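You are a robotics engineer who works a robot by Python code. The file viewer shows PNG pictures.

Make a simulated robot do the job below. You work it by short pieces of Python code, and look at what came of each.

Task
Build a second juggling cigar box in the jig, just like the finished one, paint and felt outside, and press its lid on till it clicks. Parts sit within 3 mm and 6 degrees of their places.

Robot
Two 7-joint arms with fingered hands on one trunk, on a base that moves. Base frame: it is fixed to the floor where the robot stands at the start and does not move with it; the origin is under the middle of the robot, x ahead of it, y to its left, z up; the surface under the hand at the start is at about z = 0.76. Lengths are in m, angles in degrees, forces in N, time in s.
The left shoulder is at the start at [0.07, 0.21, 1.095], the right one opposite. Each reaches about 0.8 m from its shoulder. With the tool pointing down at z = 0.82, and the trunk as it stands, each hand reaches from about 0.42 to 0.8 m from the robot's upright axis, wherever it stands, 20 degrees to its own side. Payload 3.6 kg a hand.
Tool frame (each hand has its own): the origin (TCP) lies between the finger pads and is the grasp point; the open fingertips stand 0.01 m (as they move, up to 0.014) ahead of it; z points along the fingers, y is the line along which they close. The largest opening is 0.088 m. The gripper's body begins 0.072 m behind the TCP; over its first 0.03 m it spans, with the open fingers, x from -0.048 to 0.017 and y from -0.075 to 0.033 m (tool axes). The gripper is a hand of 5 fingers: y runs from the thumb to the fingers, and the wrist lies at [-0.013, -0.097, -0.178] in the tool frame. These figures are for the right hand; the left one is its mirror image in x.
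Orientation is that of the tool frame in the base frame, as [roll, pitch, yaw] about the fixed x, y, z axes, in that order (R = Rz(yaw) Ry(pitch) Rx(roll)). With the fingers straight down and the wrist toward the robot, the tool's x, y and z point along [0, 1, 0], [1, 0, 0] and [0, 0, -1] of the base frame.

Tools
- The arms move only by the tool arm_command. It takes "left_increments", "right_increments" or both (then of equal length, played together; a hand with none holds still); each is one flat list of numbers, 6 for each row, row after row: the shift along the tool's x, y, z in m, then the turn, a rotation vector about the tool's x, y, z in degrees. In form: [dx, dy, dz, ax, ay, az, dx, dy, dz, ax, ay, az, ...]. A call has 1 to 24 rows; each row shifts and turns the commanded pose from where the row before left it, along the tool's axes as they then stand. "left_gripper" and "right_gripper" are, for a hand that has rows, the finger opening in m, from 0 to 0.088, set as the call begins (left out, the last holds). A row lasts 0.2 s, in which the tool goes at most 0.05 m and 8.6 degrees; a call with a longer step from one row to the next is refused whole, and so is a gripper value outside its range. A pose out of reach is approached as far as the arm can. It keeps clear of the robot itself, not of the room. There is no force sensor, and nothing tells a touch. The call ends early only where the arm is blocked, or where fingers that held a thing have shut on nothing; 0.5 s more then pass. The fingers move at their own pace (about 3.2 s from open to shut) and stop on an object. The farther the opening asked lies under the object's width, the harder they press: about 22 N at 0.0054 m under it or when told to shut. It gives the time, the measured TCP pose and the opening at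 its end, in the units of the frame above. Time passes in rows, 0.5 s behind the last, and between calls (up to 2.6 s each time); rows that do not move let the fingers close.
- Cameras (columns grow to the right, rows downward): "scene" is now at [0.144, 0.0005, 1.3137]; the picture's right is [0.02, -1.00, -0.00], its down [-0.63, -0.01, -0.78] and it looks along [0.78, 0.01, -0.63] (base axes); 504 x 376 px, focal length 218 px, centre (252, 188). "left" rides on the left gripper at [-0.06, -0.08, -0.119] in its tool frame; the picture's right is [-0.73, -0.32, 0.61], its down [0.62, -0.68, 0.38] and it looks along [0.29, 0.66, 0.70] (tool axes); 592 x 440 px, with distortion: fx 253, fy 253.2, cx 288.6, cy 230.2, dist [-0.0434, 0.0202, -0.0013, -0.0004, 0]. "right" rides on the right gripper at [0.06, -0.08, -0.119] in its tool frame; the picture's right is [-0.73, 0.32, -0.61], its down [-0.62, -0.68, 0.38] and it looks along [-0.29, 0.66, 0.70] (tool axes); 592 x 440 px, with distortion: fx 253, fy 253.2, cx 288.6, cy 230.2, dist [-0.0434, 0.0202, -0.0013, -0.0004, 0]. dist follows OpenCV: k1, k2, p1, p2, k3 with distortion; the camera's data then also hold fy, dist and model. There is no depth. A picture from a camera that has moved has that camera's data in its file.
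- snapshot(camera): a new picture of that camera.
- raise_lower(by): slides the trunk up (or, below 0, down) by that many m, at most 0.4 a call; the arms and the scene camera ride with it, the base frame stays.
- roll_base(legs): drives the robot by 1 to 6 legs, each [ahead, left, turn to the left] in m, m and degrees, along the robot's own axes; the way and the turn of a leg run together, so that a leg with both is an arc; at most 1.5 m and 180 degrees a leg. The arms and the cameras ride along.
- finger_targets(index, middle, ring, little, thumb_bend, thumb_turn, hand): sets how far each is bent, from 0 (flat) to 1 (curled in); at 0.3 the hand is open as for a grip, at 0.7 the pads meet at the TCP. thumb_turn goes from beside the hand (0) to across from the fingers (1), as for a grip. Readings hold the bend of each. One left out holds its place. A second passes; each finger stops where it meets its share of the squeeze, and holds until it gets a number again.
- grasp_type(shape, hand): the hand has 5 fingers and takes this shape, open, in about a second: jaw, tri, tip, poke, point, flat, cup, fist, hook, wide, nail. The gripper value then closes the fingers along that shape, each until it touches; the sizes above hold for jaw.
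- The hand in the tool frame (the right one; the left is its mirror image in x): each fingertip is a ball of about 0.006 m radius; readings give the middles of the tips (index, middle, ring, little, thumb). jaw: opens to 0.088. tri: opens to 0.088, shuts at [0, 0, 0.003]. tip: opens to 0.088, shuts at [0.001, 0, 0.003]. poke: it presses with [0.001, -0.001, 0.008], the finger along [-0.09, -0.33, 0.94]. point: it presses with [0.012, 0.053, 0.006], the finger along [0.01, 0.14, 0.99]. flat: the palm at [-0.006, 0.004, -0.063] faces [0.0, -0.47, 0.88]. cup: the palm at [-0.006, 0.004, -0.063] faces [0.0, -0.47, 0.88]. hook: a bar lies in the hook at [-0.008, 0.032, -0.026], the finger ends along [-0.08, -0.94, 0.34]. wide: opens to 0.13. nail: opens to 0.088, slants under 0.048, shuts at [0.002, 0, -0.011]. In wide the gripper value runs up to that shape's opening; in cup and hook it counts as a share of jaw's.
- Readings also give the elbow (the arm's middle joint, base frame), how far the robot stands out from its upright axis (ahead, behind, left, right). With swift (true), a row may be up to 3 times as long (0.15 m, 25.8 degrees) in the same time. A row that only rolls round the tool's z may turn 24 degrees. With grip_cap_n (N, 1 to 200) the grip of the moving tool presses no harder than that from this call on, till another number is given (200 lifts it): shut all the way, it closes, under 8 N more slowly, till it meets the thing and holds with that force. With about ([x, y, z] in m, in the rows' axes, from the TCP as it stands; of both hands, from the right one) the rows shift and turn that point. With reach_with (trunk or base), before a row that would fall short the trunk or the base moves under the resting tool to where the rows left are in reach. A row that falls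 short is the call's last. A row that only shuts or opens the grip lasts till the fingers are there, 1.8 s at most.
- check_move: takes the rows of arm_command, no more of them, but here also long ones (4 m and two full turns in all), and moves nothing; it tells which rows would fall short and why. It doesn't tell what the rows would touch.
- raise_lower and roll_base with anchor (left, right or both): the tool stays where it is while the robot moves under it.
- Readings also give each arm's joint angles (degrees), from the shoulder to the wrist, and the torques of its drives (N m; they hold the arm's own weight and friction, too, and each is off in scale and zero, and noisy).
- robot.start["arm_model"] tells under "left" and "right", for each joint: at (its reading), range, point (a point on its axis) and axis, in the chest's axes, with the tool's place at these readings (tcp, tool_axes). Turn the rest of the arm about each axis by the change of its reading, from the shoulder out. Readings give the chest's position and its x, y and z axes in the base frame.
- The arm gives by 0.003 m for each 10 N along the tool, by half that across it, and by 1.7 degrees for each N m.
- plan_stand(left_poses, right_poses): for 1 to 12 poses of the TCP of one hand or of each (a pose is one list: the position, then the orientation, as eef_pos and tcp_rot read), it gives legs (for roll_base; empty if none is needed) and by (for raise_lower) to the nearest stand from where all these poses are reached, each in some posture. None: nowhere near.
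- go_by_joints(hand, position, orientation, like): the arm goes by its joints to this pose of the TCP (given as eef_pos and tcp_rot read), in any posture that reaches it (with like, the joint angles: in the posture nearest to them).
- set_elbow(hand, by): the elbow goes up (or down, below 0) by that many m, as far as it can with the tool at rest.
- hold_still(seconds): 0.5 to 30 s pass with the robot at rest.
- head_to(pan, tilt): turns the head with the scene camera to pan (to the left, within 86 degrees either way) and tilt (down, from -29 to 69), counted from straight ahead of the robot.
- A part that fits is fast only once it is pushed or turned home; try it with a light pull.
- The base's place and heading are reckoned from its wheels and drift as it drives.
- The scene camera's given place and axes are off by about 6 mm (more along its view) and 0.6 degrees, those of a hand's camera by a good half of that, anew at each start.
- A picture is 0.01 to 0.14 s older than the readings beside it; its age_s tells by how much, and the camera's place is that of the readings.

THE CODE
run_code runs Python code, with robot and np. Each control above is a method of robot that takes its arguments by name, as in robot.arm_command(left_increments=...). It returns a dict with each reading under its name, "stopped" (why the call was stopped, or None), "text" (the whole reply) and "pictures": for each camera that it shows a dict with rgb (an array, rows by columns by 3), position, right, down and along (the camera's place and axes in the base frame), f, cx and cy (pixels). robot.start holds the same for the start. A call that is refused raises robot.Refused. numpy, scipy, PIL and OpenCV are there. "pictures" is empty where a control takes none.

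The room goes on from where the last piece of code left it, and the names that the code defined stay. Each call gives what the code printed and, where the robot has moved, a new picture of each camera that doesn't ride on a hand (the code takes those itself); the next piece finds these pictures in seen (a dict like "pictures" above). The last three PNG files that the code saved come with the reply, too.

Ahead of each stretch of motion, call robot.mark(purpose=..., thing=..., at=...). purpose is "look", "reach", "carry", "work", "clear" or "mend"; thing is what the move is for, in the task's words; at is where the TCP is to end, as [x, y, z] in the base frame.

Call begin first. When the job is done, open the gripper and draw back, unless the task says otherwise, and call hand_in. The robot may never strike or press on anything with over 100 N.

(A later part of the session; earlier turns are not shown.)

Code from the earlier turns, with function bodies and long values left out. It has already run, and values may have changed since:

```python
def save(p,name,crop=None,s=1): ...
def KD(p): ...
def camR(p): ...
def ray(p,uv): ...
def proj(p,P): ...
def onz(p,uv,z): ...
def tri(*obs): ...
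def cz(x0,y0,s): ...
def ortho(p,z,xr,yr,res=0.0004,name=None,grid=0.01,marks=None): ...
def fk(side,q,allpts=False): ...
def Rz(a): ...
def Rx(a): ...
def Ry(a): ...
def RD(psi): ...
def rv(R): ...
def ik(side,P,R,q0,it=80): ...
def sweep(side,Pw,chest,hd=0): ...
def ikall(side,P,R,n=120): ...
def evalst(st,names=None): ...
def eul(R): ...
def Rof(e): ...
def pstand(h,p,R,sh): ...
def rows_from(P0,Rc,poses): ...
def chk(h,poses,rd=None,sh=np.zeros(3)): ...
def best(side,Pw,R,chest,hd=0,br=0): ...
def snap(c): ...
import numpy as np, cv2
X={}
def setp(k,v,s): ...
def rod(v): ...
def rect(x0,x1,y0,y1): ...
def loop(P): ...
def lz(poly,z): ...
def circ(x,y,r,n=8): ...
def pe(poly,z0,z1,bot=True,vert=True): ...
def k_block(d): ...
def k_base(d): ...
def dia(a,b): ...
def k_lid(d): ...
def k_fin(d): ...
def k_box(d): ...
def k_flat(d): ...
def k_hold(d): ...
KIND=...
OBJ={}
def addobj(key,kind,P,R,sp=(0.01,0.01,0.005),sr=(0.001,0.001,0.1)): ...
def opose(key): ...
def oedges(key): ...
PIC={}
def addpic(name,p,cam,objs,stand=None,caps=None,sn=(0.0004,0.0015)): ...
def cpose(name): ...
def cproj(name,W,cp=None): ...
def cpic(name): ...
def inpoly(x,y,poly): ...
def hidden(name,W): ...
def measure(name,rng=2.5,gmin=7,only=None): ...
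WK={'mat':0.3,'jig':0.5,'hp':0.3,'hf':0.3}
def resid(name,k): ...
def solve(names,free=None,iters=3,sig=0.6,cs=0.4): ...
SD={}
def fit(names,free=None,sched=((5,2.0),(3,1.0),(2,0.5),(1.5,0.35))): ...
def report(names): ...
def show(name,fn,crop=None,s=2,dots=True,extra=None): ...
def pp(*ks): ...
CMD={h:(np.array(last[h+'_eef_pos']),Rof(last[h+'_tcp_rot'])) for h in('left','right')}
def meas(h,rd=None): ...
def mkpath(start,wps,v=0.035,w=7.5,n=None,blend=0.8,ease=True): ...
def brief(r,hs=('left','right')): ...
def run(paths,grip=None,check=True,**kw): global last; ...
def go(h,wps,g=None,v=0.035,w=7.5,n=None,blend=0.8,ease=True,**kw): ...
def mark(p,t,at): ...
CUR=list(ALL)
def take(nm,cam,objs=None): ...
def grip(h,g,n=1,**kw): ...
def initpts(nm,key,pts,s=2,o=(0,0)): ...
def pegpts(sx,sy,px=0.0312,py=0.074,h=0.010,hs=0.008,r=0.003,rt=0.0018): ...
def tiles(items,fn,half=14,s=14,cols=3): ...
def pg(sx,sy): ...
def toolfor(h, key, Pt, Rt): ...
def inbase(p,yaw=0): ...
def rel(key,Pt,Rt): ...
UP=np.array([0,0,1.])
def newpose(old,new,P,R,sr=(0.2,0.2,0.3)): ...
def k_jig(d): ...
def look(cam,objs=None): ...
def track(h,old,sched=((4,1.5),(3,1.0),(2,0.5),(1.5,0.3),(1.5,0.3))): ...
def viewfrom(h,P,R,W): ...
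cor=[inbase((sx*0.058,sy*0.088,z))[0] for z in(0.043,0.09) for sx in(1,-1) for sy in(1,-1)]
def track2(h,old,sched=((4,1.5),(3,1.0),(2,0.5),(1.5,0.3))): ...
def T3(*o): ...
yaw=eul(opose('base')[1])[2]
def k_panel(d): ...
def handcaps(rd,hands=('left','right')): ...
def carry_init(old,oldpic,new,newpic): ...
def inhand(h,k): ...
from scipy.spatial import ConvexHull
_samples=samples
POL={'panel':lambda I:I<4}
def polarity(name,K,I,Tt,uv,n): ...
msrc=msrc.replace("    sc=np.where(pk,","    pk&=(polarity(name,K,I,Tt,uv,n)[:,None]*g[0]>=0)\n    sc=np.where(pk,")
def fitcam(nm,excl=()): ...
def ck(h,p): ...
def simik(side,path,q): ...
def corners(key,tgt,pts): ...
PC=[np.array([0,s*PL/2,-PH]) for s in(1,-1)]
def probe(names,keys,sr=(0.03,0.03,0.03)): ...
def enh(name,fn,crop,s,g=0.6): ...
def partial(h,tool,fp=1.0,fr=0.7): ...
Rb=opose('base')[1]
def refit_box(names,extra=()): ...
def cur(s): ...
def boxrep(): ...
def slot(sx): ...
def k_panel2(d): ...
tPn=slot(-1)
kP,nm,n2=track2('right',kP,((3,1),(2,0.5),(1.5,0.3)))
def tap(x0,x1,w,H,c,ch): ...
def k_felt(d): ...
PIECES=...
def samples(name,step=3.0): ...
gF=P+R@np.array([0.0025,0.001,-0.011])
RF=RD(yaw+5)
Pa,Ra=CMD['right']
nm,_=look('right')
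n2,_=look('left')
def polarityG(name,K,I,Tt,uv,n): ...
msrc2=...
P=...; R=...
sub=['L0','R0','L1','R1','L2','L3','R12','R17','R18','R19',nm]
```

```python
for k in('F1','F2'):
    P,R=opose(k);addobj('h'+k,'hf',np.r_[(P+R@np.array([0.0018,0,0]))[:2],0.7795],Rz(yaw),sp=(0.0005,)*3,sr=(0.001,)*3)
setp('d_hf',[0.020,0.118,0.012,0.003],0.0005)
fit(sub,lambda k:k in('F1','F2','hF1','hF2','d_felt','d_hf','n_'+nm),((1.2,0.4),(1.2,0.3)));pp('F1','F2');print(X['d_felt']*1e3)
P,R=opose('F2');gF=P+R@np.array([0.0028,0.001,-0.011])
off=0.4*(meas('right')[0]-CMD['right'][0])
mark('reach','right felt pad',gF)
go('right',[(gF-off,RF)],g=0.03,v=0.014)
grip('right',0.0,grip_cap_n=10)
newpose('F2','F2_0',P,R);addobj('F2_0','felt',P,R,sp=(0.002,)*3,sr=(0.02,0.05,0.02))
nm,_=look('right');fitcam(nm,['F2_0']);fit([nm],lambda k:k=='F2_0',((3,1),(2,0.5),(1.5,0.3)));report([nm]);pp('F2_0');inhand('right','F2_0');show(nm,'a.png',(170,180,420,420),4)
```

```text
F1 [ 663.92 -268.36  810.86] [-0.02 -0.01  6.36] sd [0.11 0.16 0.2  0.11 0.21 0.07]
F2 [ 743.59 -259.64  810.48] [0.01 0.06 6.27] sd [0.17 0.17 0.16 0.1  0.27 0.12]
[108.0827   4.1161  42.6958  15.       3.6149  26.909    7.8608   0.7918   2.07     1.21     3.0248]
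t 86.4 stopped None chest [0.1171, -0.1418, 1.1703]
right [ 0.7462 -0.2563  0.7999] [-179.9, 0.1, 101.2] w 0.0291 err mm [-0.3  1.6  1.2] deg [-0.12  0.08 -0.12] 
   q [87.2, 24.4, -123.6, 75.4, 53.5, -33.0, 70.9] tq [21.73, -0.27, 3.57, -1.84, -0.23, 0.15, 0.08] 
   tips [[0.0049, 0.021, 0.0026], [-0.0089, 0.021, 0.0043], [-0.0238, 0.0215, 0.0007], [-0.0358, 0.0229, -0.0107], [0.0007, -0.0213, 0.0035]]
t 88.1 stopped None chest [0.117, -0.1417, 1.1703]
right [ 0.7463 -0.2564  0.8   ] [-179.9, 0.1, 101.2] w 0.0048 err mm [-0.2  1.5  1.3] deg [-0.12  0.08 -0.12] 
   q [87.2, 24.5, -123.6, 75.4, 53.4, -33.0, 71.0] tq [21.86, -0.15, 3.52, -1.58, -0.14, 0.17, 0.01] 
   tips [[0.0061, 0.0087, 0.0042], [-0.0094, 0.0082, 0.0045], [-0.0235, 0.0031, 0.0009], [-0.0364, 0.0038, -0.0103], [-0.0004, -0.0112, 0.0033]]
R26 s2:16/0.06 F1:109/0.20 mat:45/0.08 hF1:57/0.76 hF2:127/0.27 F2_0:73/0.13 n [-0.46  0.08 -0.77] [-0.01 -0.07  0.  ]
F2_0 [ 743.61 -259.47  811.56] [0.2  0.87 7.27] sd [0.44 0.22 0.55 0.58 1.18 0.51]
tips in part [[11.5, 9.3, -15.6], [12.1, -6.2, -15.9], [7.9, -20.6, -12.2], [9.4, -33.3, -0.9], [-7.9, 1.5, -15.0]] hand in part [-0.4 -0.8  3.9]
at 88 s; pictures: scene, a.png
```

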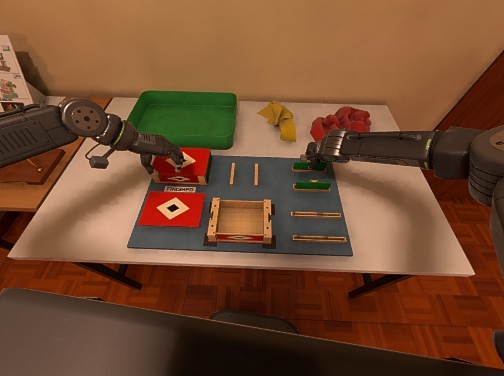

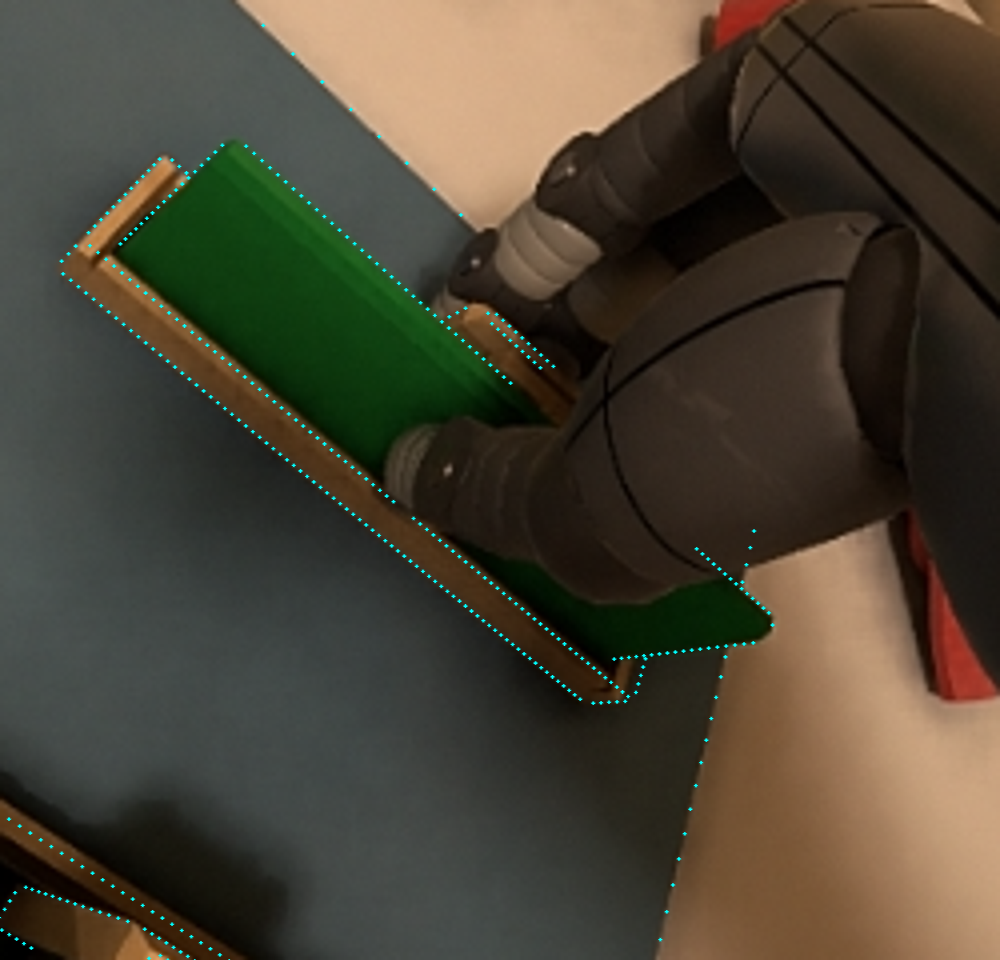

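```python
FH=X['d_felt'][2]
def ftarget(b):
    P,R=opose(cur(b));R=Rz(eul(R)[2]);return P+R@np.array([0,-0.01025,FH-X['d_block'][2]]),R@Rz(90)
tF=ftarget('Af');Ph,Rh=toolfor('right','F2_0',tF[0]+0.051*UP,tF[1])
mark('carry','right felt pad',Ph-0.03*UP)
Pa,Ra=CMD['right']
go('right',[(Pa+0.018*UP,Ra),(Pa+0.07*UP,Ra),(Ph+0.018*UP,Rh),(Ph,Rh)],v=[0.009,0.022,0.035,0.012])
kF,nm,n2=track2('right','F2_0',((8,3),(6,2),(4,1.5),(3,1),(2,0.5),(1.5,0.3)));refit_box([nm,n2],[kF]);boxrep();tF=ftarget('Af')
FC=[np.array([0.0057,s*0.013,-FH]) for s in(1,-1)]+[np.array([0,s*0.054,-FH]) for s in(1,-1)]
rel(kF,*tF);corners(kF,tF,FC);inhand('right',kF);show(nm,'a.png',(140,120,420,420),3.6);show(n2,'b.png',(300,0,480,160),6)
```

```text
t 92.5 stopped None chest [0.1172, -0.1417, 1.168]
right [ 0.5153 -0.1455  0.8545] [179.2, -0.1, -169.5] w 0.0047 err mm [-0.3 -0.7  0.2] deg [-0.12  0.35  0.02] 
   q [88.8, 32.8, -114.2, 107.7, 106.5, -33.9, -40.4] tq [17.74, 0.31, 3.98, -0.1, 0.1, 0.41, 0.03] 
   tips [[0.0061, 0.0087, 0.0042], [-0.0094, 0.0082, 0.0045], [-0.0235, 0.0031, 0.0009], [-0.0364, 0.0038, -0.0103], [-0.0004, -0.0112, 0.0033]]
R27 Af~R25:73/0.18 Bf~R25:92/0.10 base~R25:69/1.01 lid0:88/0.15 s1:19/0.39 s2:65/0.11 jig:65/0.19 P2f~R25:221/0.45 mat:90/0.12 hP1:34/0.32 hP2:13/0.07 F2_r27:127/0.07 n [ 0.36 -0.37  0.64] [ 0.04  0.02 -0.07]
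L28 Af~R25:110/0.10 Bf~R25:159/0.07 base~R25:38/0.08 lid0:305/0.08 fin:36/0.06 s1:31/0.15 s2:50/0.09 label:73/0.07 jig:68/0.45 P1f~R25:106/0.20 P2f~R25:137/0.20 F1:18/0.12 mat:128/0.20 hP1:16/0.35 hF1:27/0.18 hF2:42/0.12 F2_r27:65/0.11 hP2:3/0.34 n [-0.96 -0.35 -0.27] [ 0.04 -0.13  0.05]
R27 lid0:88/0.15 s1:19/0.39 s2:65/0.09 Af~R27:72/0.13 Bf~R27:97/0.07 base~R27:70/0.18 jig:54/0.19 P2f~R27:206/0.42 mat:89/0.10 hP1:24/0.12 hP2:13/0.06 F2_r27:124/0.07 n [ 0.4  -0.41  0.75] [ 0.03  0.03 -0.05]
L28 lid0:304/0.08 fin:36/0.06 s1:30/0.17 s2:50/0.11 label:73/0.07 Af~R27:108/0.11 Bf~R27:196/0.07 base~R27:37/0.39 jig:60/0.38 P1f~R27:104/0.20 P2f~R27:137/0.17 F1:18/0.14 mat:128/0.18 hP1:16/0.29 hF1:27/0.20 hF2:41/0.10 F2_r27:62/0.09 n [-1.08 -0.33 -0.3 ] [ 0.04 -0.12  0.03]
base~R27 [507.66 -64.43 774.02] [-0.  -0.   6.3] sd [0.17 0.22 0.1  0.03 0.03 0.2 ]
   Af~R27 [  0.18 -73.69  42.54] [ 0.03 -0.07  0.27] sd [0.17 0.21 0.23 0.25 0.19 0.18]
   Bf~R27 [ 0.28 73.82 42.7 ] [  -0.03    0.07 -179.66] sd [0.12 0.12 0.14 0.21 0.15 0.15]
   P1f~R27 [50.51 -0.46 42.33] [  0.     0.01 179.97] sd [0.42 1.   0.97 0.28 0.28 0.36]
   P2f~R27 [-49.99  -0.25  41.94] [-0.    0.01  0.  ] sd [0.22 0.96 0.81 0.28 0.23 0.19]
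F2_r27 off target mm [-0.5  -0.56 49.12] deg [-0.14 -0.53  1.68] sd [0.18 0.2  0.2  0.18 0.2  0.14]
  pt [-13.   6. -43.] off [-0.27 -1.05 48.99]
  pt [ 13.   6. -43.] off [-0.28 -0.29 49.23]
  pt [-54.  -0. -43.] off [-0.08 -2.24 48.63]
  pt [ 54.   0. -43.] off [-0.14  0.91 49.62]
tips in part [[11.7, 7.5, -14.9], [11.8, -8.0, -15.4], [7.2, -22.3, -12.0], [8.2, -35.3, -0.9], [-8.0, 0.2, -14.4]] hand in part [ 0.6 -1.   2.2]
at 93 s; pictures: scene, a.png, b.png
```

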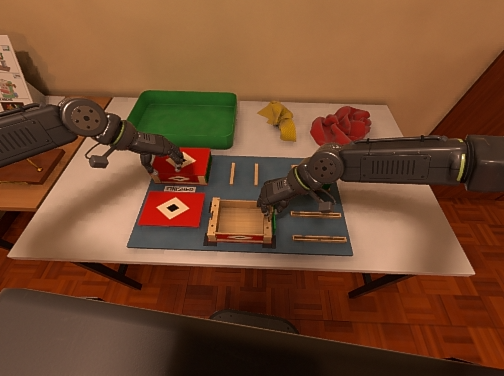

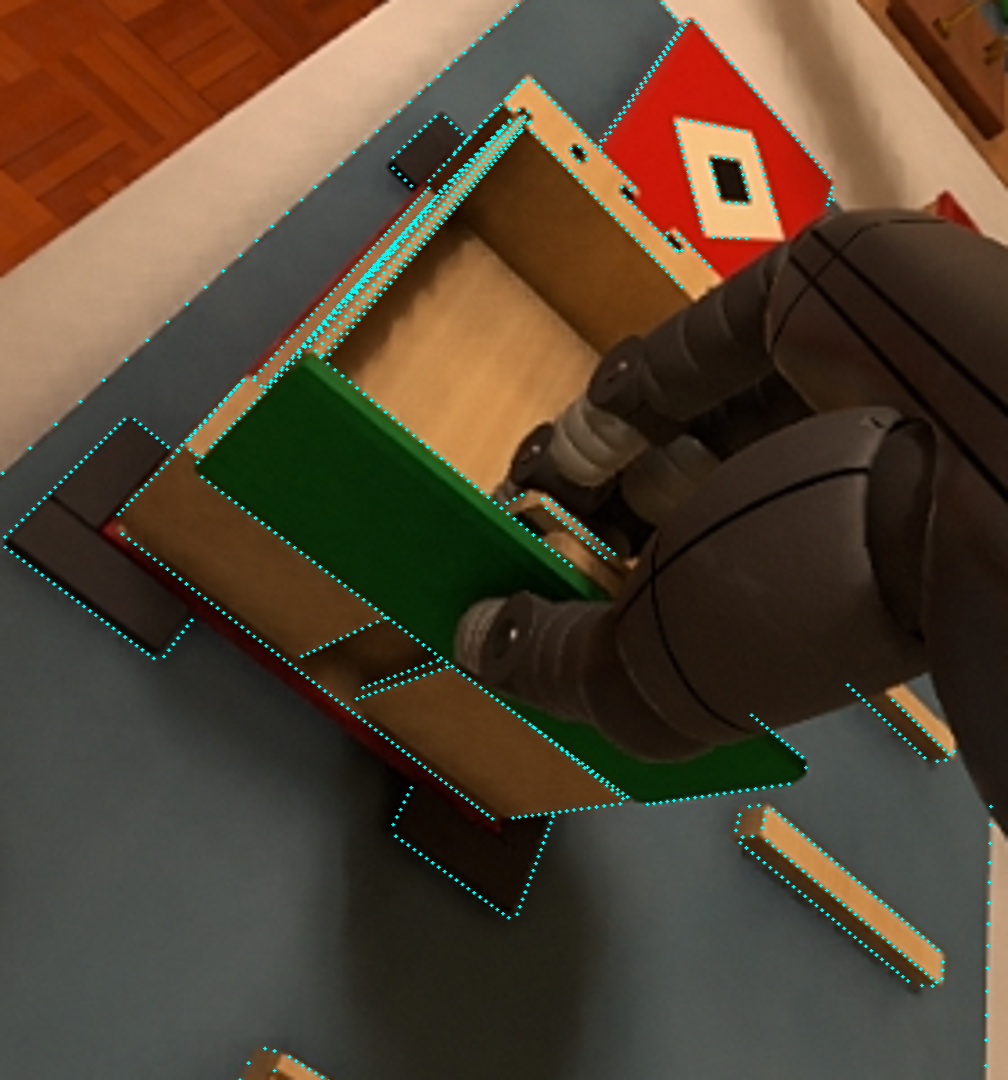

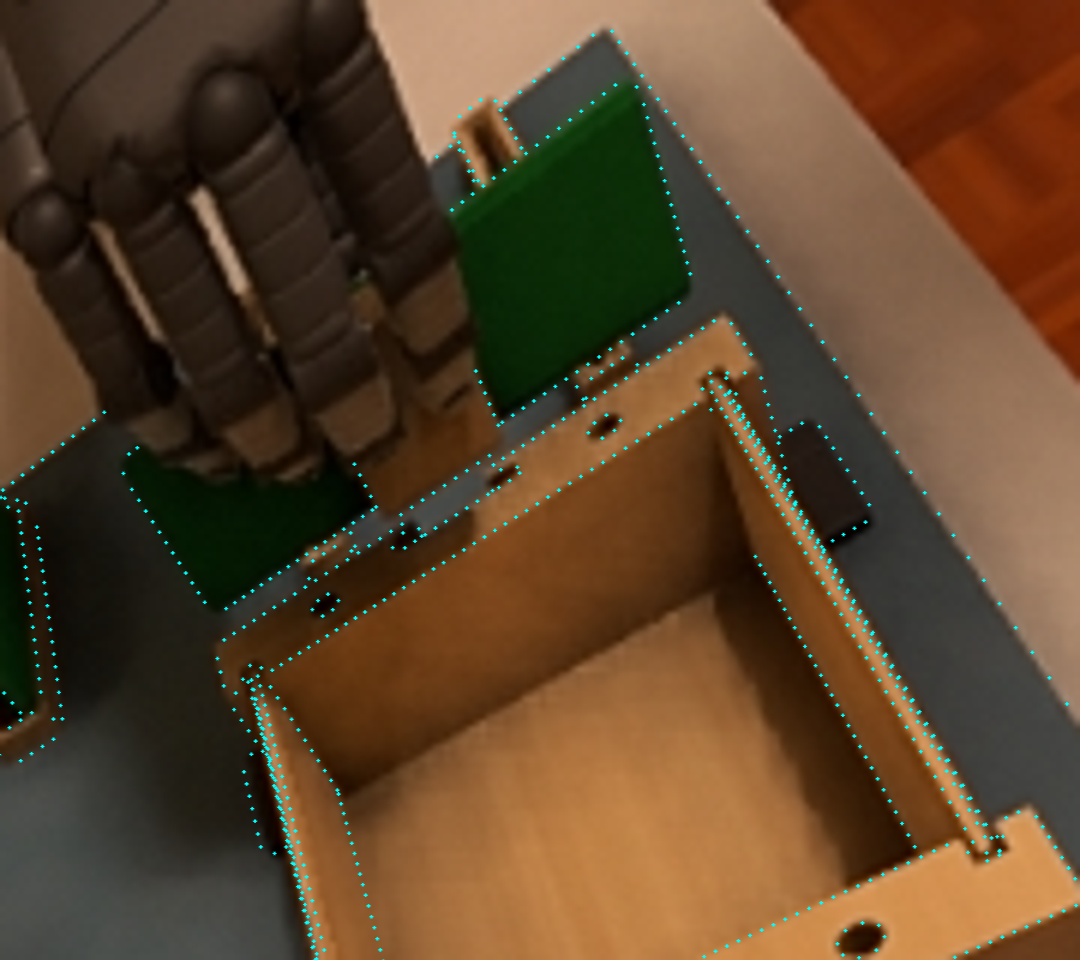

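```python
def fb(t,h): return t[0]+t[1]@np.array([-0.0003,0,0])+h*UP,t[1]
go('right',[toolfor('right',kF,*fb(tF,0.0448))],n=3)
kF,nm,n2=track2('right',kF,((3,1),(2,0.5),(1.5,0.3)));rel(kF,*tF);corners(kF,tF,FC);inhand('right',kF);show(n2,'b.png',(300,0,480,160),5)
```

```text
t 93.7 stopped None chest [0.1172, -0.1417, 1.168]
right [ 0.5145 -0.1444  0.8506] [179.0, -0.3, -171.2] w 0.0047 err mm [-1.5  0.   0.6] deg [-0.03  0.04 -0.01] 
   q [88.5, 32.8, -114.7, 107.7, 105.3, -32.5, -38.3] tq [17.89, -0.12, 4.0, -0.04, 0.21, 0.27, 0.01] 
   tips [[0.0061, 0.0087, 0.0042], [-0.0094, 0.0082, 0.0045], [-0.0235, 0.0031, 0.0009], [-0.0364, 0.0038, -0.0103], [-0.0004, -0.0112, 0.0033]]
R28 Af~R27:61/0.18 Bf~R27:93/0.07 base~R27:69/0.07 lid0:93/0.11 s1:8/0.62 s2:63/0.11 jig:65/0.34 P2f~R27:240/0.54 mat:91/0.13 hP1:25/0.32 hP2:12/0.29 F2_r28:120/0.06 n [-0.18 -0.3   0.04] [-0.01 -0.02 -0.05]
L29 Af~R27:104/0.11 Bf~R27:189/0.06 base~R27:38/0.40 lid0:304/0.07 fin:36/0.07 s1:31/0.18 s2:50/0.11 label:73/0.08 jig:68/0.39 P1f~R27:107/0.20 P2f~R27:137/0.17 F1:19/0.16 mat:128/0.18 hP1:16/0.33 hF1:27/0.21 hF2:42/0.11 F2_r28:63/0.14 n [-1.09 -0.36 -0.31] [ 0.05 -0.12  0.02]
F2_r28 off target mm [-0.01  0.31 45.12] deg [ 0.15 -0.33 -0.02] sd [0.18 0.19 0.23 0.17 0.25 0.16]
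  pt [-13.   6. -43.] off [ 0.24  0.43 45.06]
  pt [ 13.   6. -43.] off [ 0.24  0.42 45.22]
  pt [-54.  -0. -43.] off [ 0.24  0.44 44.81]
  pt [ 54.   0. -43.] off [ 0.24  0.4  45.44]
tips in part [[11.9, 8.7, -14.8], [12.0, -6.8, -15.3], [7.4, -21.1, -11.9], [8.4, -34.1, -0.9], [-7.8, 1.5, -14.3]] hand in part [ 0.6 -0.9  2.2]
at 94 s; pictures: scene, b.png
```

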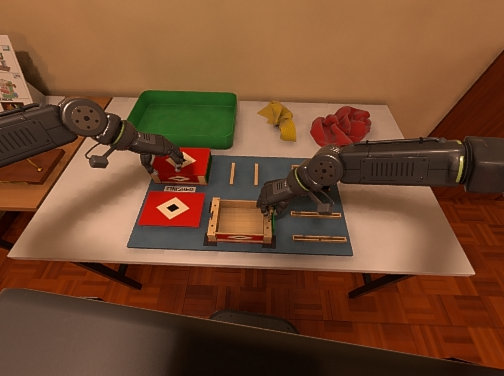

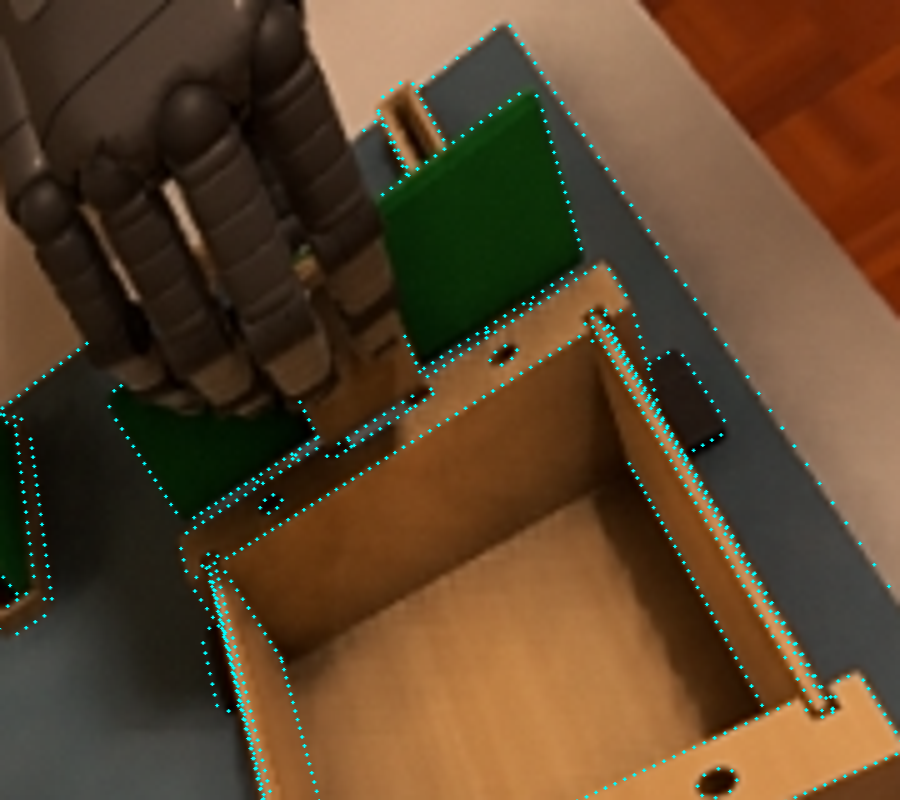

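```python
Pa,Ra=CMD['right'];Pa=Pa+Rb@np.array([0,-0.0006,0])
run({'right':[(Pa-z*UP,Ra) for z in(0.001,0.0025,0.0045,0.0075,0.011)]})
kF,nm,n2=track2('right',kF,((3,1),(2,0.5),(1.5,0.3)));rel(kF,*tF);corners(kF,tF,FC);inhand('right',kF);show(n2,'b.png',(300,0,480,160),5)
```

```text
t 95.2 stopped None chest [0.1171, -0.1416, 1.168]
right [ 0.5156 -0.1461  0.84  ] [178.9, -0.3, -171.1] w 0.0045 err mm [-0.5 -1.1  1. ] deg [0.07 0.06 0.09] 
   q [87.1, 32.5, -114.8, 106.6, 104.9, -32.1, -39.2] tq [17.85, 0.25, 4.23, -0.17, 0.14, 0.3, 0.01] 
   tips [[0.0038, 0.0096, 0.0044], [-0.0098, 0.008, 0.0035], [-0.0235, 0.0031, 0.0009], [-0.0364, 0.0038, -0.0103], [-0.0004, -0.0112, 0.0033]]
R29 Af~R27:53/0.33 Bf~R27:103/0.08 base~R27:73/0.16 lid0:95/0.13 s2:62/0.08 jig:65/0.28 P2f~R27:241/0.50 mat:89/0.07 hP1:25/0.20 hP2:13/0.07 F2_r29:125/0.05 n [-0.29 -0.56  0.26] [ 0.1  -0.05  0.01]
L30 Af~R27:96/0.23 Bf~R27:189/0.07 base~R27:38/0.38 lid0:304/0.08 fin:36/0.06 s1:30/0.18 s2:50/0.14 label:73/0.07 jig:68/0.41 P1f~R27:105/0.18 P2f~R27:137/0.19 F1:19/0.11 mat:129/0.15 hP1:25/0.16 hF1:27/0.19 hF2:42/0.13 F2_r29:31/0.17 n [-1.13 -0.24 -0.36] [ 0.06 -0.1   0.02]
F2_r29 off target mm [ 0.47 -0.6  35.04] deg [ 0.46 -0.05 -1.58] sd [0.19 0.21 0.25 0.18 0.28 0.18]
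  pt [-13.   6. -43.] off [ 0.67  0.1  35.07]
  pt [ 13.   6. -43.] off [ 0.67 -0.62 35.1 ]
  pt [-54.  -0. -43.] off [ 0.53  1.23 35.  ]
  pt [ 54.   0. -43.] off [ 0.5  -1.74 35.08]
tips in part [[11.7, 6.3, -15.6], [11.0, -7.4, -14.8], [7.0, -21.4, -12.4], [8.5, -34.3, -1.2], [-8.8, 0.7, -14.8]] hand in part [ 0.4 -0.6  3.9]
at 95 s; pictures: scene, b.png
```

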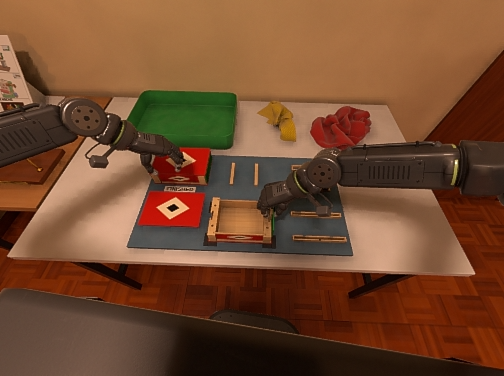

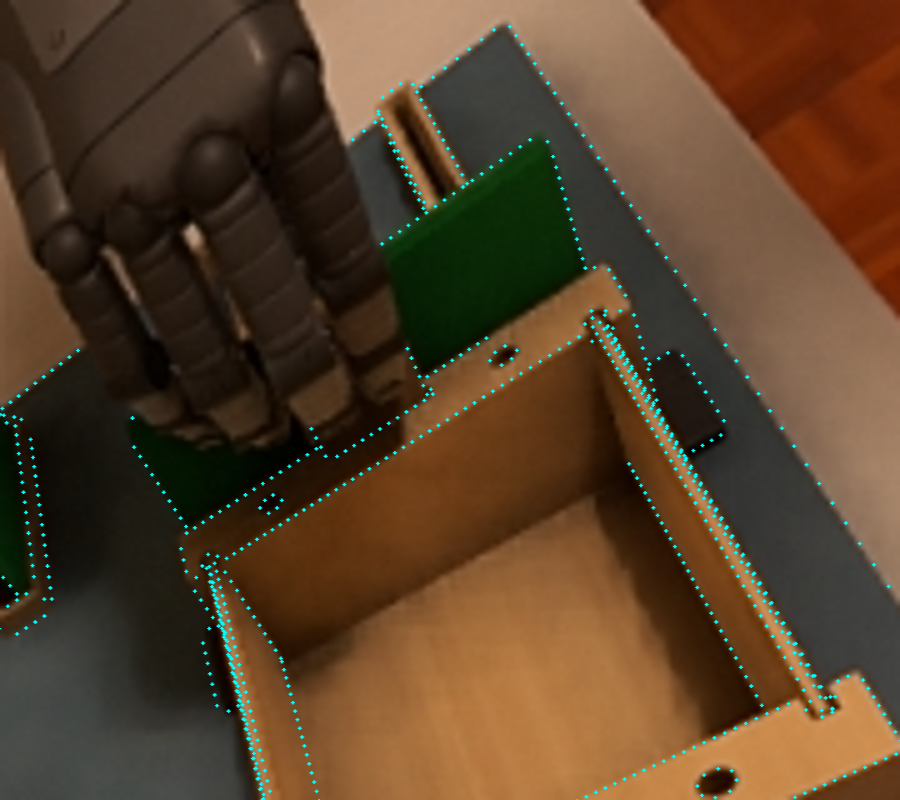

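```python
Pa,Ra=CMD['right'];Ra=Rz(1.0)@Ra;Pa=Pa+Rb@np.array([-0.0004,0.0002,0])
go('right',[(Pa-0.002*UP,Ra),(Pa-0.0115*UP,Ra)],v=0.004)
grip('right',0.026)
kF,nm,n2=track2('right',kF,((3,1),(2,0.5),(1.5,0.3)));rel(kF,*tF);show(nm,'a.png',(140,120,420,420),3,False);show(n2,'b.png',(300,0,480,160),5,False)
```

```text
t 96.5 stopped None chest [0.1144, -0.1416, 1.1692]
right [ 0.5148 -0.1445  0.8301] [178.8, -0.3, -170.5] w 0.006 err mm [-0.9  0.4  2.6] deg [ 0.16  0.07 -0.31] 
   q [85.3, 31.9, -114.6, 105.3, 104.9, -32.1, -41.0] tq [15.35, 0.35, 2.62, -0.21, -0.04, -0.07, -0.05] 
   tips [[0.004, 0.0082, 0.0034], [-0.0076, 0.0083, 0.0022], [-0.0235, 0.0031, 0.0009], [-0.0364, 0.0038, -0.0103], [-0.0004, -0.012, 0.0018]]
t 98.2 stopped None chest [0.1149, -0.1412, 1.1696]
right [ 0.514  -0.1448  0.8281] [179.0, -0.4, -170.4] w 0.0281 err mm [-1.7  0.1  0.6] deg [-0.05  0.14 -0.21] 
   q [85.1, 31.9, -114.7, 105.1, 104.8, -32.1, -41.0] tq [18.88, 0.07, 3.77, 0.24, 0.11, 0.21, 0.05] 
   tips [[0.0052, 0.0204, 0.0043], [-0.0096, 0.0205, 0.0026], [-0.0229, 0.0201, 0.0006], [-0.0349, 0.0216, -0.01], [-0.0002, -0.0208, 0.0016]]
R30 Af~R27:49/0.24 Bf~R27:101/0.11 base~R27:34/0.05 lid0:95/0.12 s2:71/0.09 jig:67/0.24 P2f~R27:244/0.41 mat:85/0.06 hP1:31/0.25 hP2:12/0.34 F2_r30:13/0.45 n [-0.16 -0.08  0.13] [ 0.03 -0.06 -0.08]
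L31 Af~R27:55/0.35 Bf~R27:191/0.12 base~R27:38/0.45 lid0:304/0.07 fin:36/0.06 s1:30/0.16 s2:50/0.10 label:73/0.06 jig:68/0.36 P1f~R27:107/0.17 P2f~R27:137/0.18 F1:19/0.11 mat:136/0.16 hP1:34/0.25 hF1:27/0.16 hF2:42/0.13 n [-1.22 -0.53 -0.33] [ 0.03 -0.09  0.03]
F2_r30 off target mm [ 0.93 -0.88 21.96] deg [ 0.39  1.47 -3.02] sd [1.   1.99 2.17 4.5  3.67 4.93]
at 98 s; pictures: scene, a.png, b.png
```

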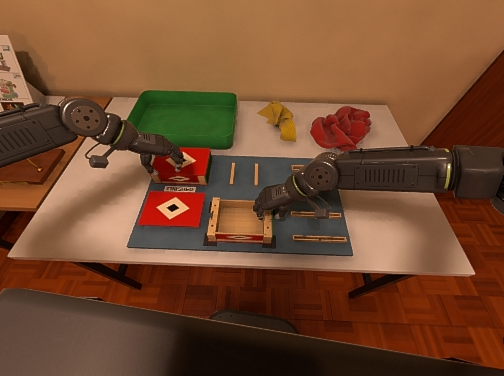

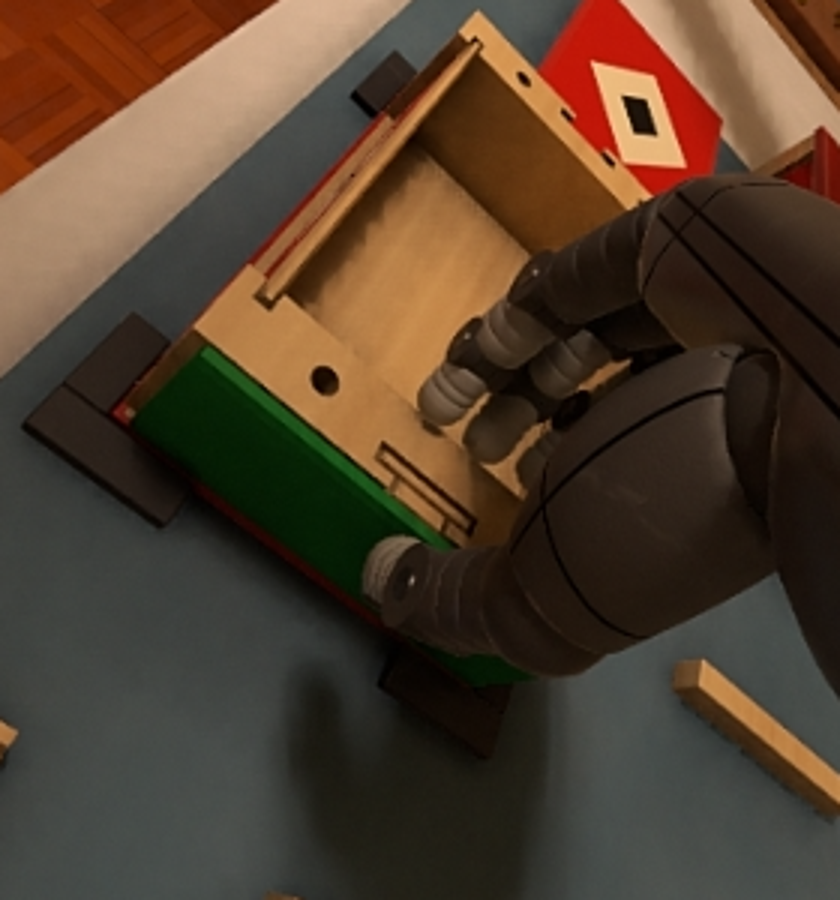

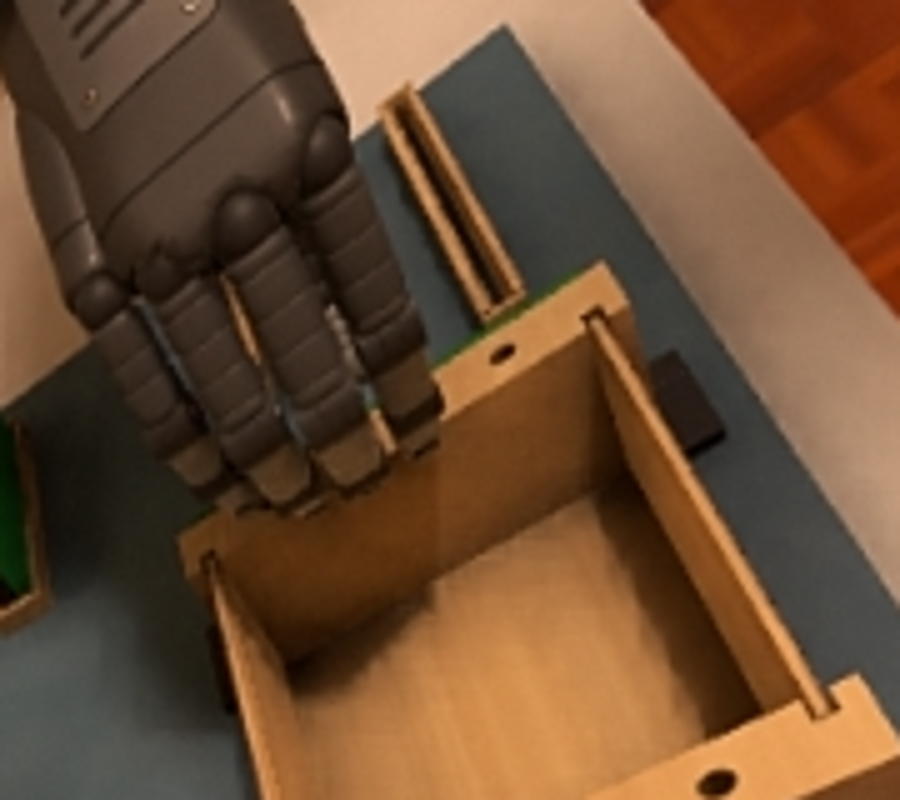

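```python
newpose(kF,'F2f',*tF,sr=(0.01,0.01,0.02))
for n in(nm,n2): PIC[n]['objs']=list(CUR);PIC[n]['obs']={}
refit_box([nm,n2]);boxrep()
parkR=(np.array([0.56,-0.47,0.90]),RD(85));print(viewfrom('right',*parkR,cor).tolist())
P,R=opose('F1');gF=P+R@np.array([0.0028,-0.0015,-0.011]);RF=RD(yaw-3)
Pa,Ra=CMD['right']
pl=mkpath(CMD['left'],[(gF+0.07*UP,RF),(gF+0.04*UP,RF)],v=[0.035,0.018])
pr=mkpath(CMD['right'],[(Pa+0.035*UP,Ra),parkR],v=[0.02,0.04]);print(len(pl),len(pr))
pr+= [pr[-1]]*(len(pl)-len(pr))
print([round(np.linalg.norm(a[0]-b[0]),2) for a,b in zip(pl,pr)]);print(ck('left',pl+[(gF,RF)]))
mark('reach','left felt pad',gF)
run({'left':pl,'right':pr},{'left':0.032})
nm,_=look('left');n2,_=look('right');fitcam(nm);refit_box([n2]);boxrep();report([nm]);show(nm,'a.png');show(n2,'b.png')
```

```text
R30 Af~R30:115/0.12 Bf~R30:99/0.08 base~R30:27/0.02 lid0:95/0.12 s2:71/0.09 jig:60/0.25 P2f~R30:231/0.35 F2f~R30:88/0.20 mat:85/0.06 hP1:28/0.17 hP2:12/0.31 n [-0.07 -0.05  0.09] [ 0.03 -0.07 -0.07]
L31 Af~R30:76/0.11 Bf~R30:182/0.07 base~R30:38/0.08 lid0:304/0.07 fin:36/0.07 s1:30/0.15 s2:50/0.11 label:73/0.07 jig:60/0.41 P1f~R30:103/0.18 P2f~R30:137/0.19 F1:18/0.07 mat:134/0.18 hP1:49/0.24 hF1:27/0.20 hF2:42/0.10 n [-1.01 -0.39 -0.33] [ 0.04 -0.12  0.04]
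base~R30 [507.67 -63.83 774.04] [-0.   0.   6.3] sd [0.16 0.22 0.1  0.03 0.03 0.19]
   Af~R30 [  0.13 -74.78  42.7 ] [ 0.09 -0.02  0.02] sd [0.15 0.2  0.21 0.27 0.19 0.2 ]
   Bf~R30 [ 0.23 73.44 42.66] [  -0.03    0.07 -179.83] sd [0.12 0.13 0.14 0.22 0.15 0.15]
   P1f~R30 [50.51 -1.06 42.32] [   0.      0.01 -179.96] sd [0.4  0.99 0.97 0.28 0.28 0.34]
   P2f~R30 [-50.01  -0.78  41.95] [-0.    0.   -0.03] sd [0.19 0.95 0.76 0.28 0.22 0.15]
   F2f~R30 [  0.38 -84.65  41.91] [-0.01 -0.04 90.14] sd [0.27 0.48 0.69 0.26 0.26 0.41]
[[322.0, 82.0], [313.0, 129.0], [279.0, 39.0], [255.0, 79.0], [339.0, 64.0], [333.0, 109.0], [294.0, 16.0], [273.0, 52.0]]
16 12
[np.float64(0.29), np.float64(0.26), np.float64(0.24), np.float64(0.24), np.float64(0.25), np.float64(0.25), np.float64(0.26), np.float64(0.27), np.float64(0.27), np.float64(0.28), np.float64(0.28), np.float64(0.26), np.float64(0.24), np.float64(0.23), np.float64(0.23), np.float64(0.23)]
left hand would fall short: row 10, 11, 12, 13, 14, 15, 16, 17 (row 10: the arm would meet the other arm; short by 0.01 m and 2.0 degrees; the last pose is in reach with the trunk moved by -0.15 m; with reach_with the robot looks for a place from which the rows are in reach)
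t 102.6 stopped None chest [0.116, -0.1453, 1.17]
left [ 0.6661 -0.2692  0.8393] [-179.8, 0.0, 93.2] w 0.0313 err mm [-0.8  0.3 -0.6] deg [-0.01  0.2  -0.12] 
   q [71.5, -5.6, -94.1, 68.5, 36.1, -76.4, 86.6] tq [13.37, -1.99, 4.53, 0.02, -0.54, 0.04, 0.01] 
   tips [[-0.0043, 0.0219, 0.0038], [0.0088, 0.0225, 0.0034], [0.0227, 0.0218, 0.0002], [0.0351, 0.0242, -0.0107], [-0.0003, -0.023, 0.0024]]
right [ 0.5574 -0.4708  0.8998] [179.8, 0.2, 175.3] w 0.0264 err mm [-2.6 -0.8 -0.2] deg [ 0.18 -0.22  0.3 ] 
   q [91.6, 75.6, -108.2, 96.6, 126.6, -60.9, -79.2] tq [12.64, -0.67, 4.23, -0.08, 0.3, 0.13, 0.08] 
   tips [[0.005, 0.0177, 0.0036], [-0.0095, 0.0188, 0.003], [-0.0229, 0.0201, 0.0006], [-0.0349, 0.0216, -0.01], [-0.0002, -0.0208, 0.0016]]
R31 Af~R31:81/0.07 Bf~R31:67/0.13 base~R31:7/0.20 lid0:57/0.10 fin:22/0.08 s1:36/0.08 s2:32/0.11 label:12/0.24 jig:29/0.84 P1f~R31:20/0.30 P2f~R31:62/0.41 F1:6/0.27 F2f~R31:48/0.50 mat:127/0.10 hP1:69/0.22 hP2:80/0.27 hF1:4/0.82 n [-0.47 -0.1  -0.07] [ 0.05 -0.12 -0.04]
base~R31 [507.71 -63.82 774.05] [0.  0.  6.3] sd [0.9  1.   0.1  0.03 0.03 0.56]
   Af~R31 [  0.38 -74.7   42.92] [ 0.    0.01 -0.01] sd [0.49 0.9  0.48 0.28 0.24 0.49]
   Bf~R31 [ 0.36 73.46 42.75] [   0.01   -0.03 -179.87] sd [0.66 0.94 0.43 0.28 0.24 0.53]
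   P1f~R31 [50.54 -1.06 42.35] [   0.      0.   -179.95] sd [0.89 1.   0.96 0.28 0.28 0.56]
   P2f~R31 [-49.96  -0.79  41.94] [-0.   -0.   -0.06] sd [0.66 1.   1.   0.28 0.28 0.52]
   F2f~R31 [  0.43 -84.47  42.25] [-0.   -0.01 90.14] sd [0.84 0.93 0.76 0.28 0.28 0.57]
L32 s1:54/0.18 s2:75/0.15 F1:43/0.10 mat:62/0.23 hP2:94/0.13 hF1:66/0.10 hF2:75/0.21 n [-0.11  0.28 -0.1 ] [-0.05 -0.04  0.  ]
at 103 s; pictures: scene, a.png, b.png
```

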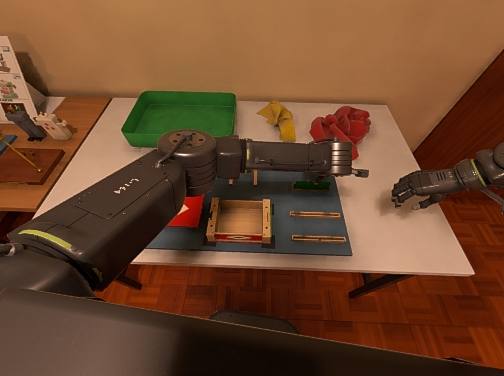

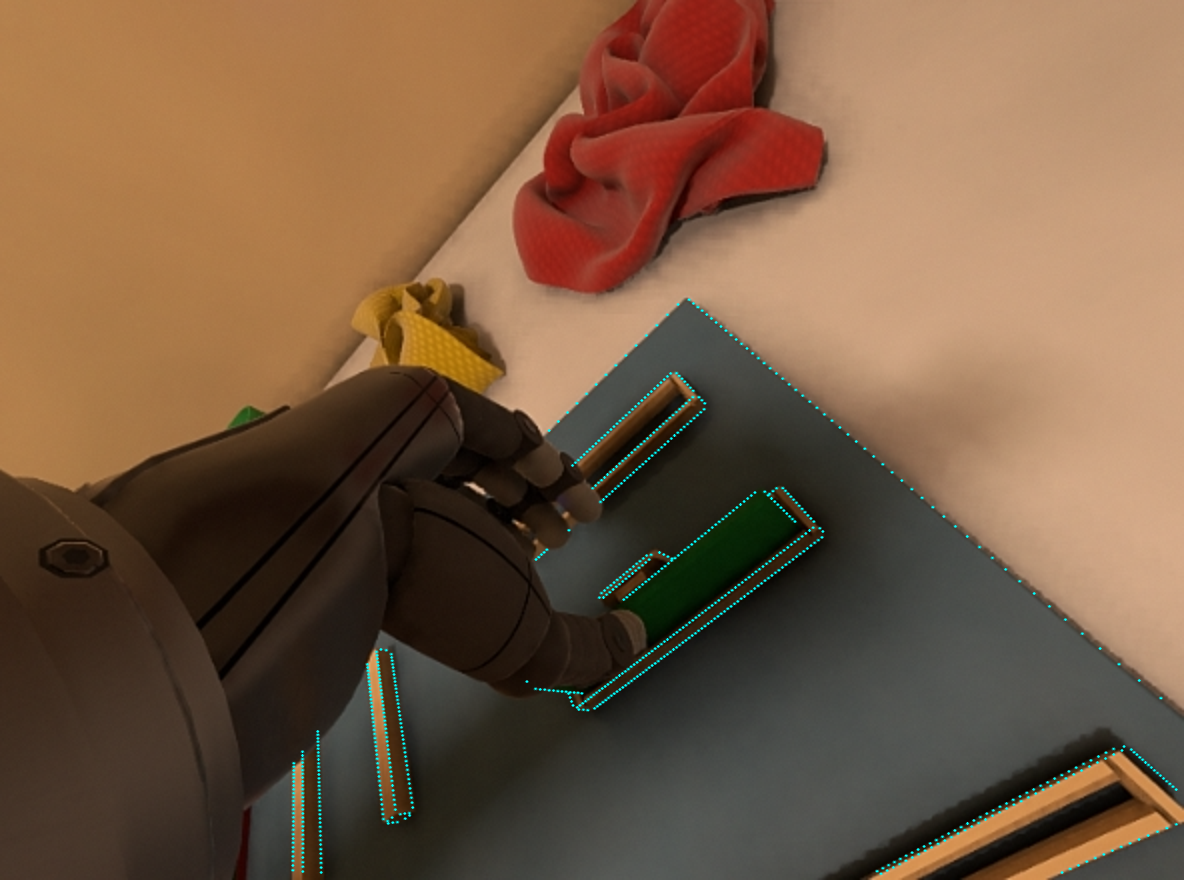

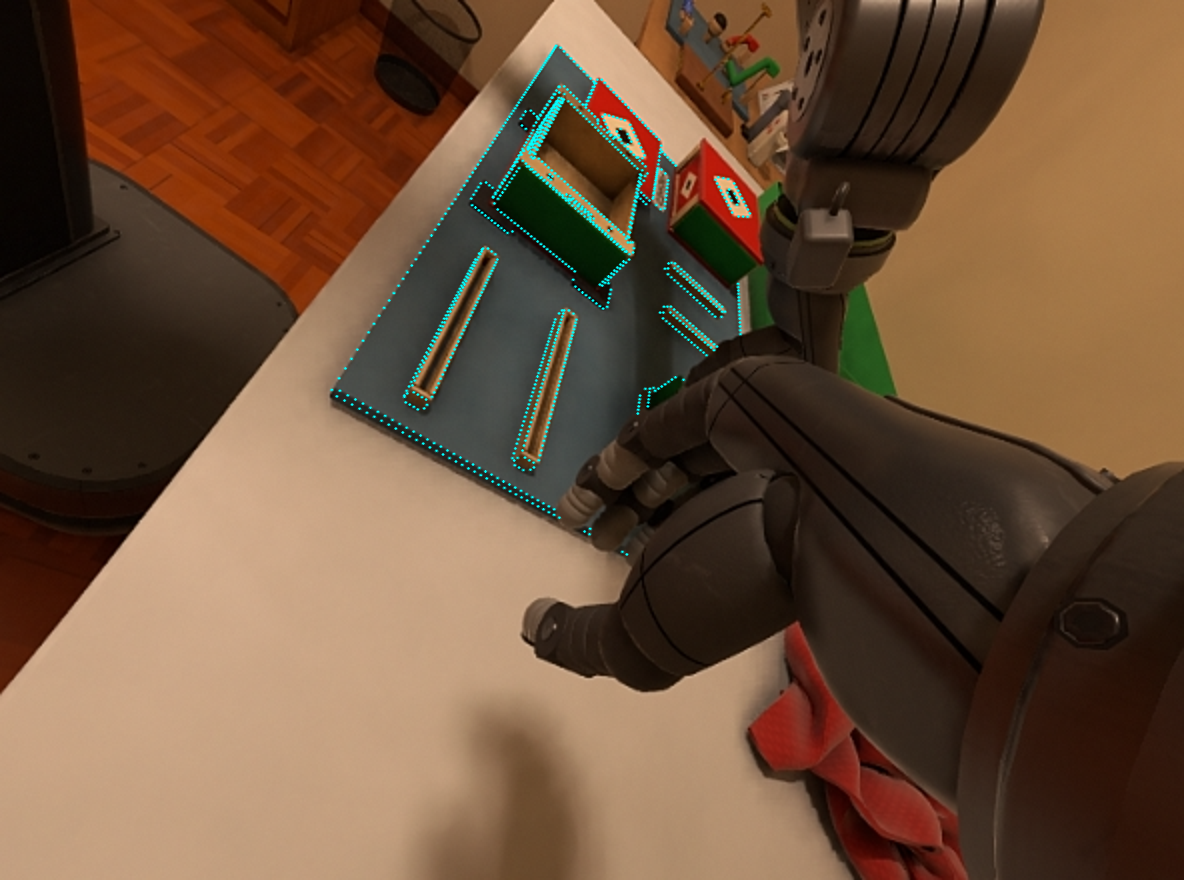

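```python
off=0.4*(meas('left')[0]-CMD['left'][0])
gF=P+R@np.array([0.0028,-0.001,-0.0105])
go('left',[(gF-off,RF)],v=0.014)
grip('left',0.0,grip_cap_n=10)
newpose('F1','F1_0',P,R);addobj('F1_0','felt',P,R,sp=(0.002,)*3,sr=(0.02,0.05,0.02))
nm,_=look('left');fitcam(nm,['F1_0']);fit([nm],lambda k:k=='F1_0',((3,1),(2,0.5),(1.5,0.3)));report([nm]);pp('F1_0');inhand('left','F1_0');show(nm,'a.png',(170,180,420,420),4)
```

```text
t 104.0 stopped None chest [0.1163, -0.1454, 1.1685]
left [ 0.6646 -0.2704  0.8026] [-179.9, 0.0, 93.2] w 0.0313 err mm [-2.5 -1.2  2. ] deg [-0.01  0.1  -0.12] 
   q [68.6, -7.3, -97.2, 63.5, 34.4, -71.8, 87.8] tq [12.57, -3.0, 3.88, -0.24, -0.64, 0.13, 0.09] 
   tips [[-0.0043, 0.0219, 0.0038], [0.0088, 0.0225, 0.0034], [0.0227, 0.0218, 0.0002], [0.0351, 0.0242, -0.0107], [-0.0003, -0.023, 0.0024]]
t 105.9 stopped None chest [0.1164, -0.1454, 1.1684]
left [ 0.6648 -0.2704  0.8026] [-179.9, 0.0, 93.2] w 0.0051 err mm [-2.3 -1.2  2. ] deg [-0.01  0.1  -0.12] 
   q [68.6, -7.2, -97.2, 63.5, 34.4, -71.8, 87.9] tq [12.74, -3.23, 3.96, 0.57, -0.3, 0.01, 0.04] 
   tips [[-0.0038, 0.0078, 0.0041], [0.0087, 0.0076, 0.0035], [0.0233, 0.0011, 0.0], [0.0357, 0.0031, -0.0099], [-0.0005, -0.0119, 0.0017]]
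L33 s2:44/0.19 mat:65/0.28 hP2:53/0.05 hF1:123/0.71 hF2:74/0.64 F1_0:41/0.25 n [-0.21 -0.37  0.03] [ 0.04 -0.05 -0.01]
F1_0 [ 661.27 -268.38  809.97] [-0.35 -1.64  6.52] sd [0.68 0.48 0.82 0.88 1.82 0.6 ]
tips in part [[10.5, -6.6, -11.8], [11.0, 5.9, -11.2], [5.5, 20.8, -7.4], [8.5, 33.0, 2.5], [-8.9, -2.2, -8.8]] hand in part [ 0.3  1.8 -3.3]
at 106 s; pictures: scene, a.png
```

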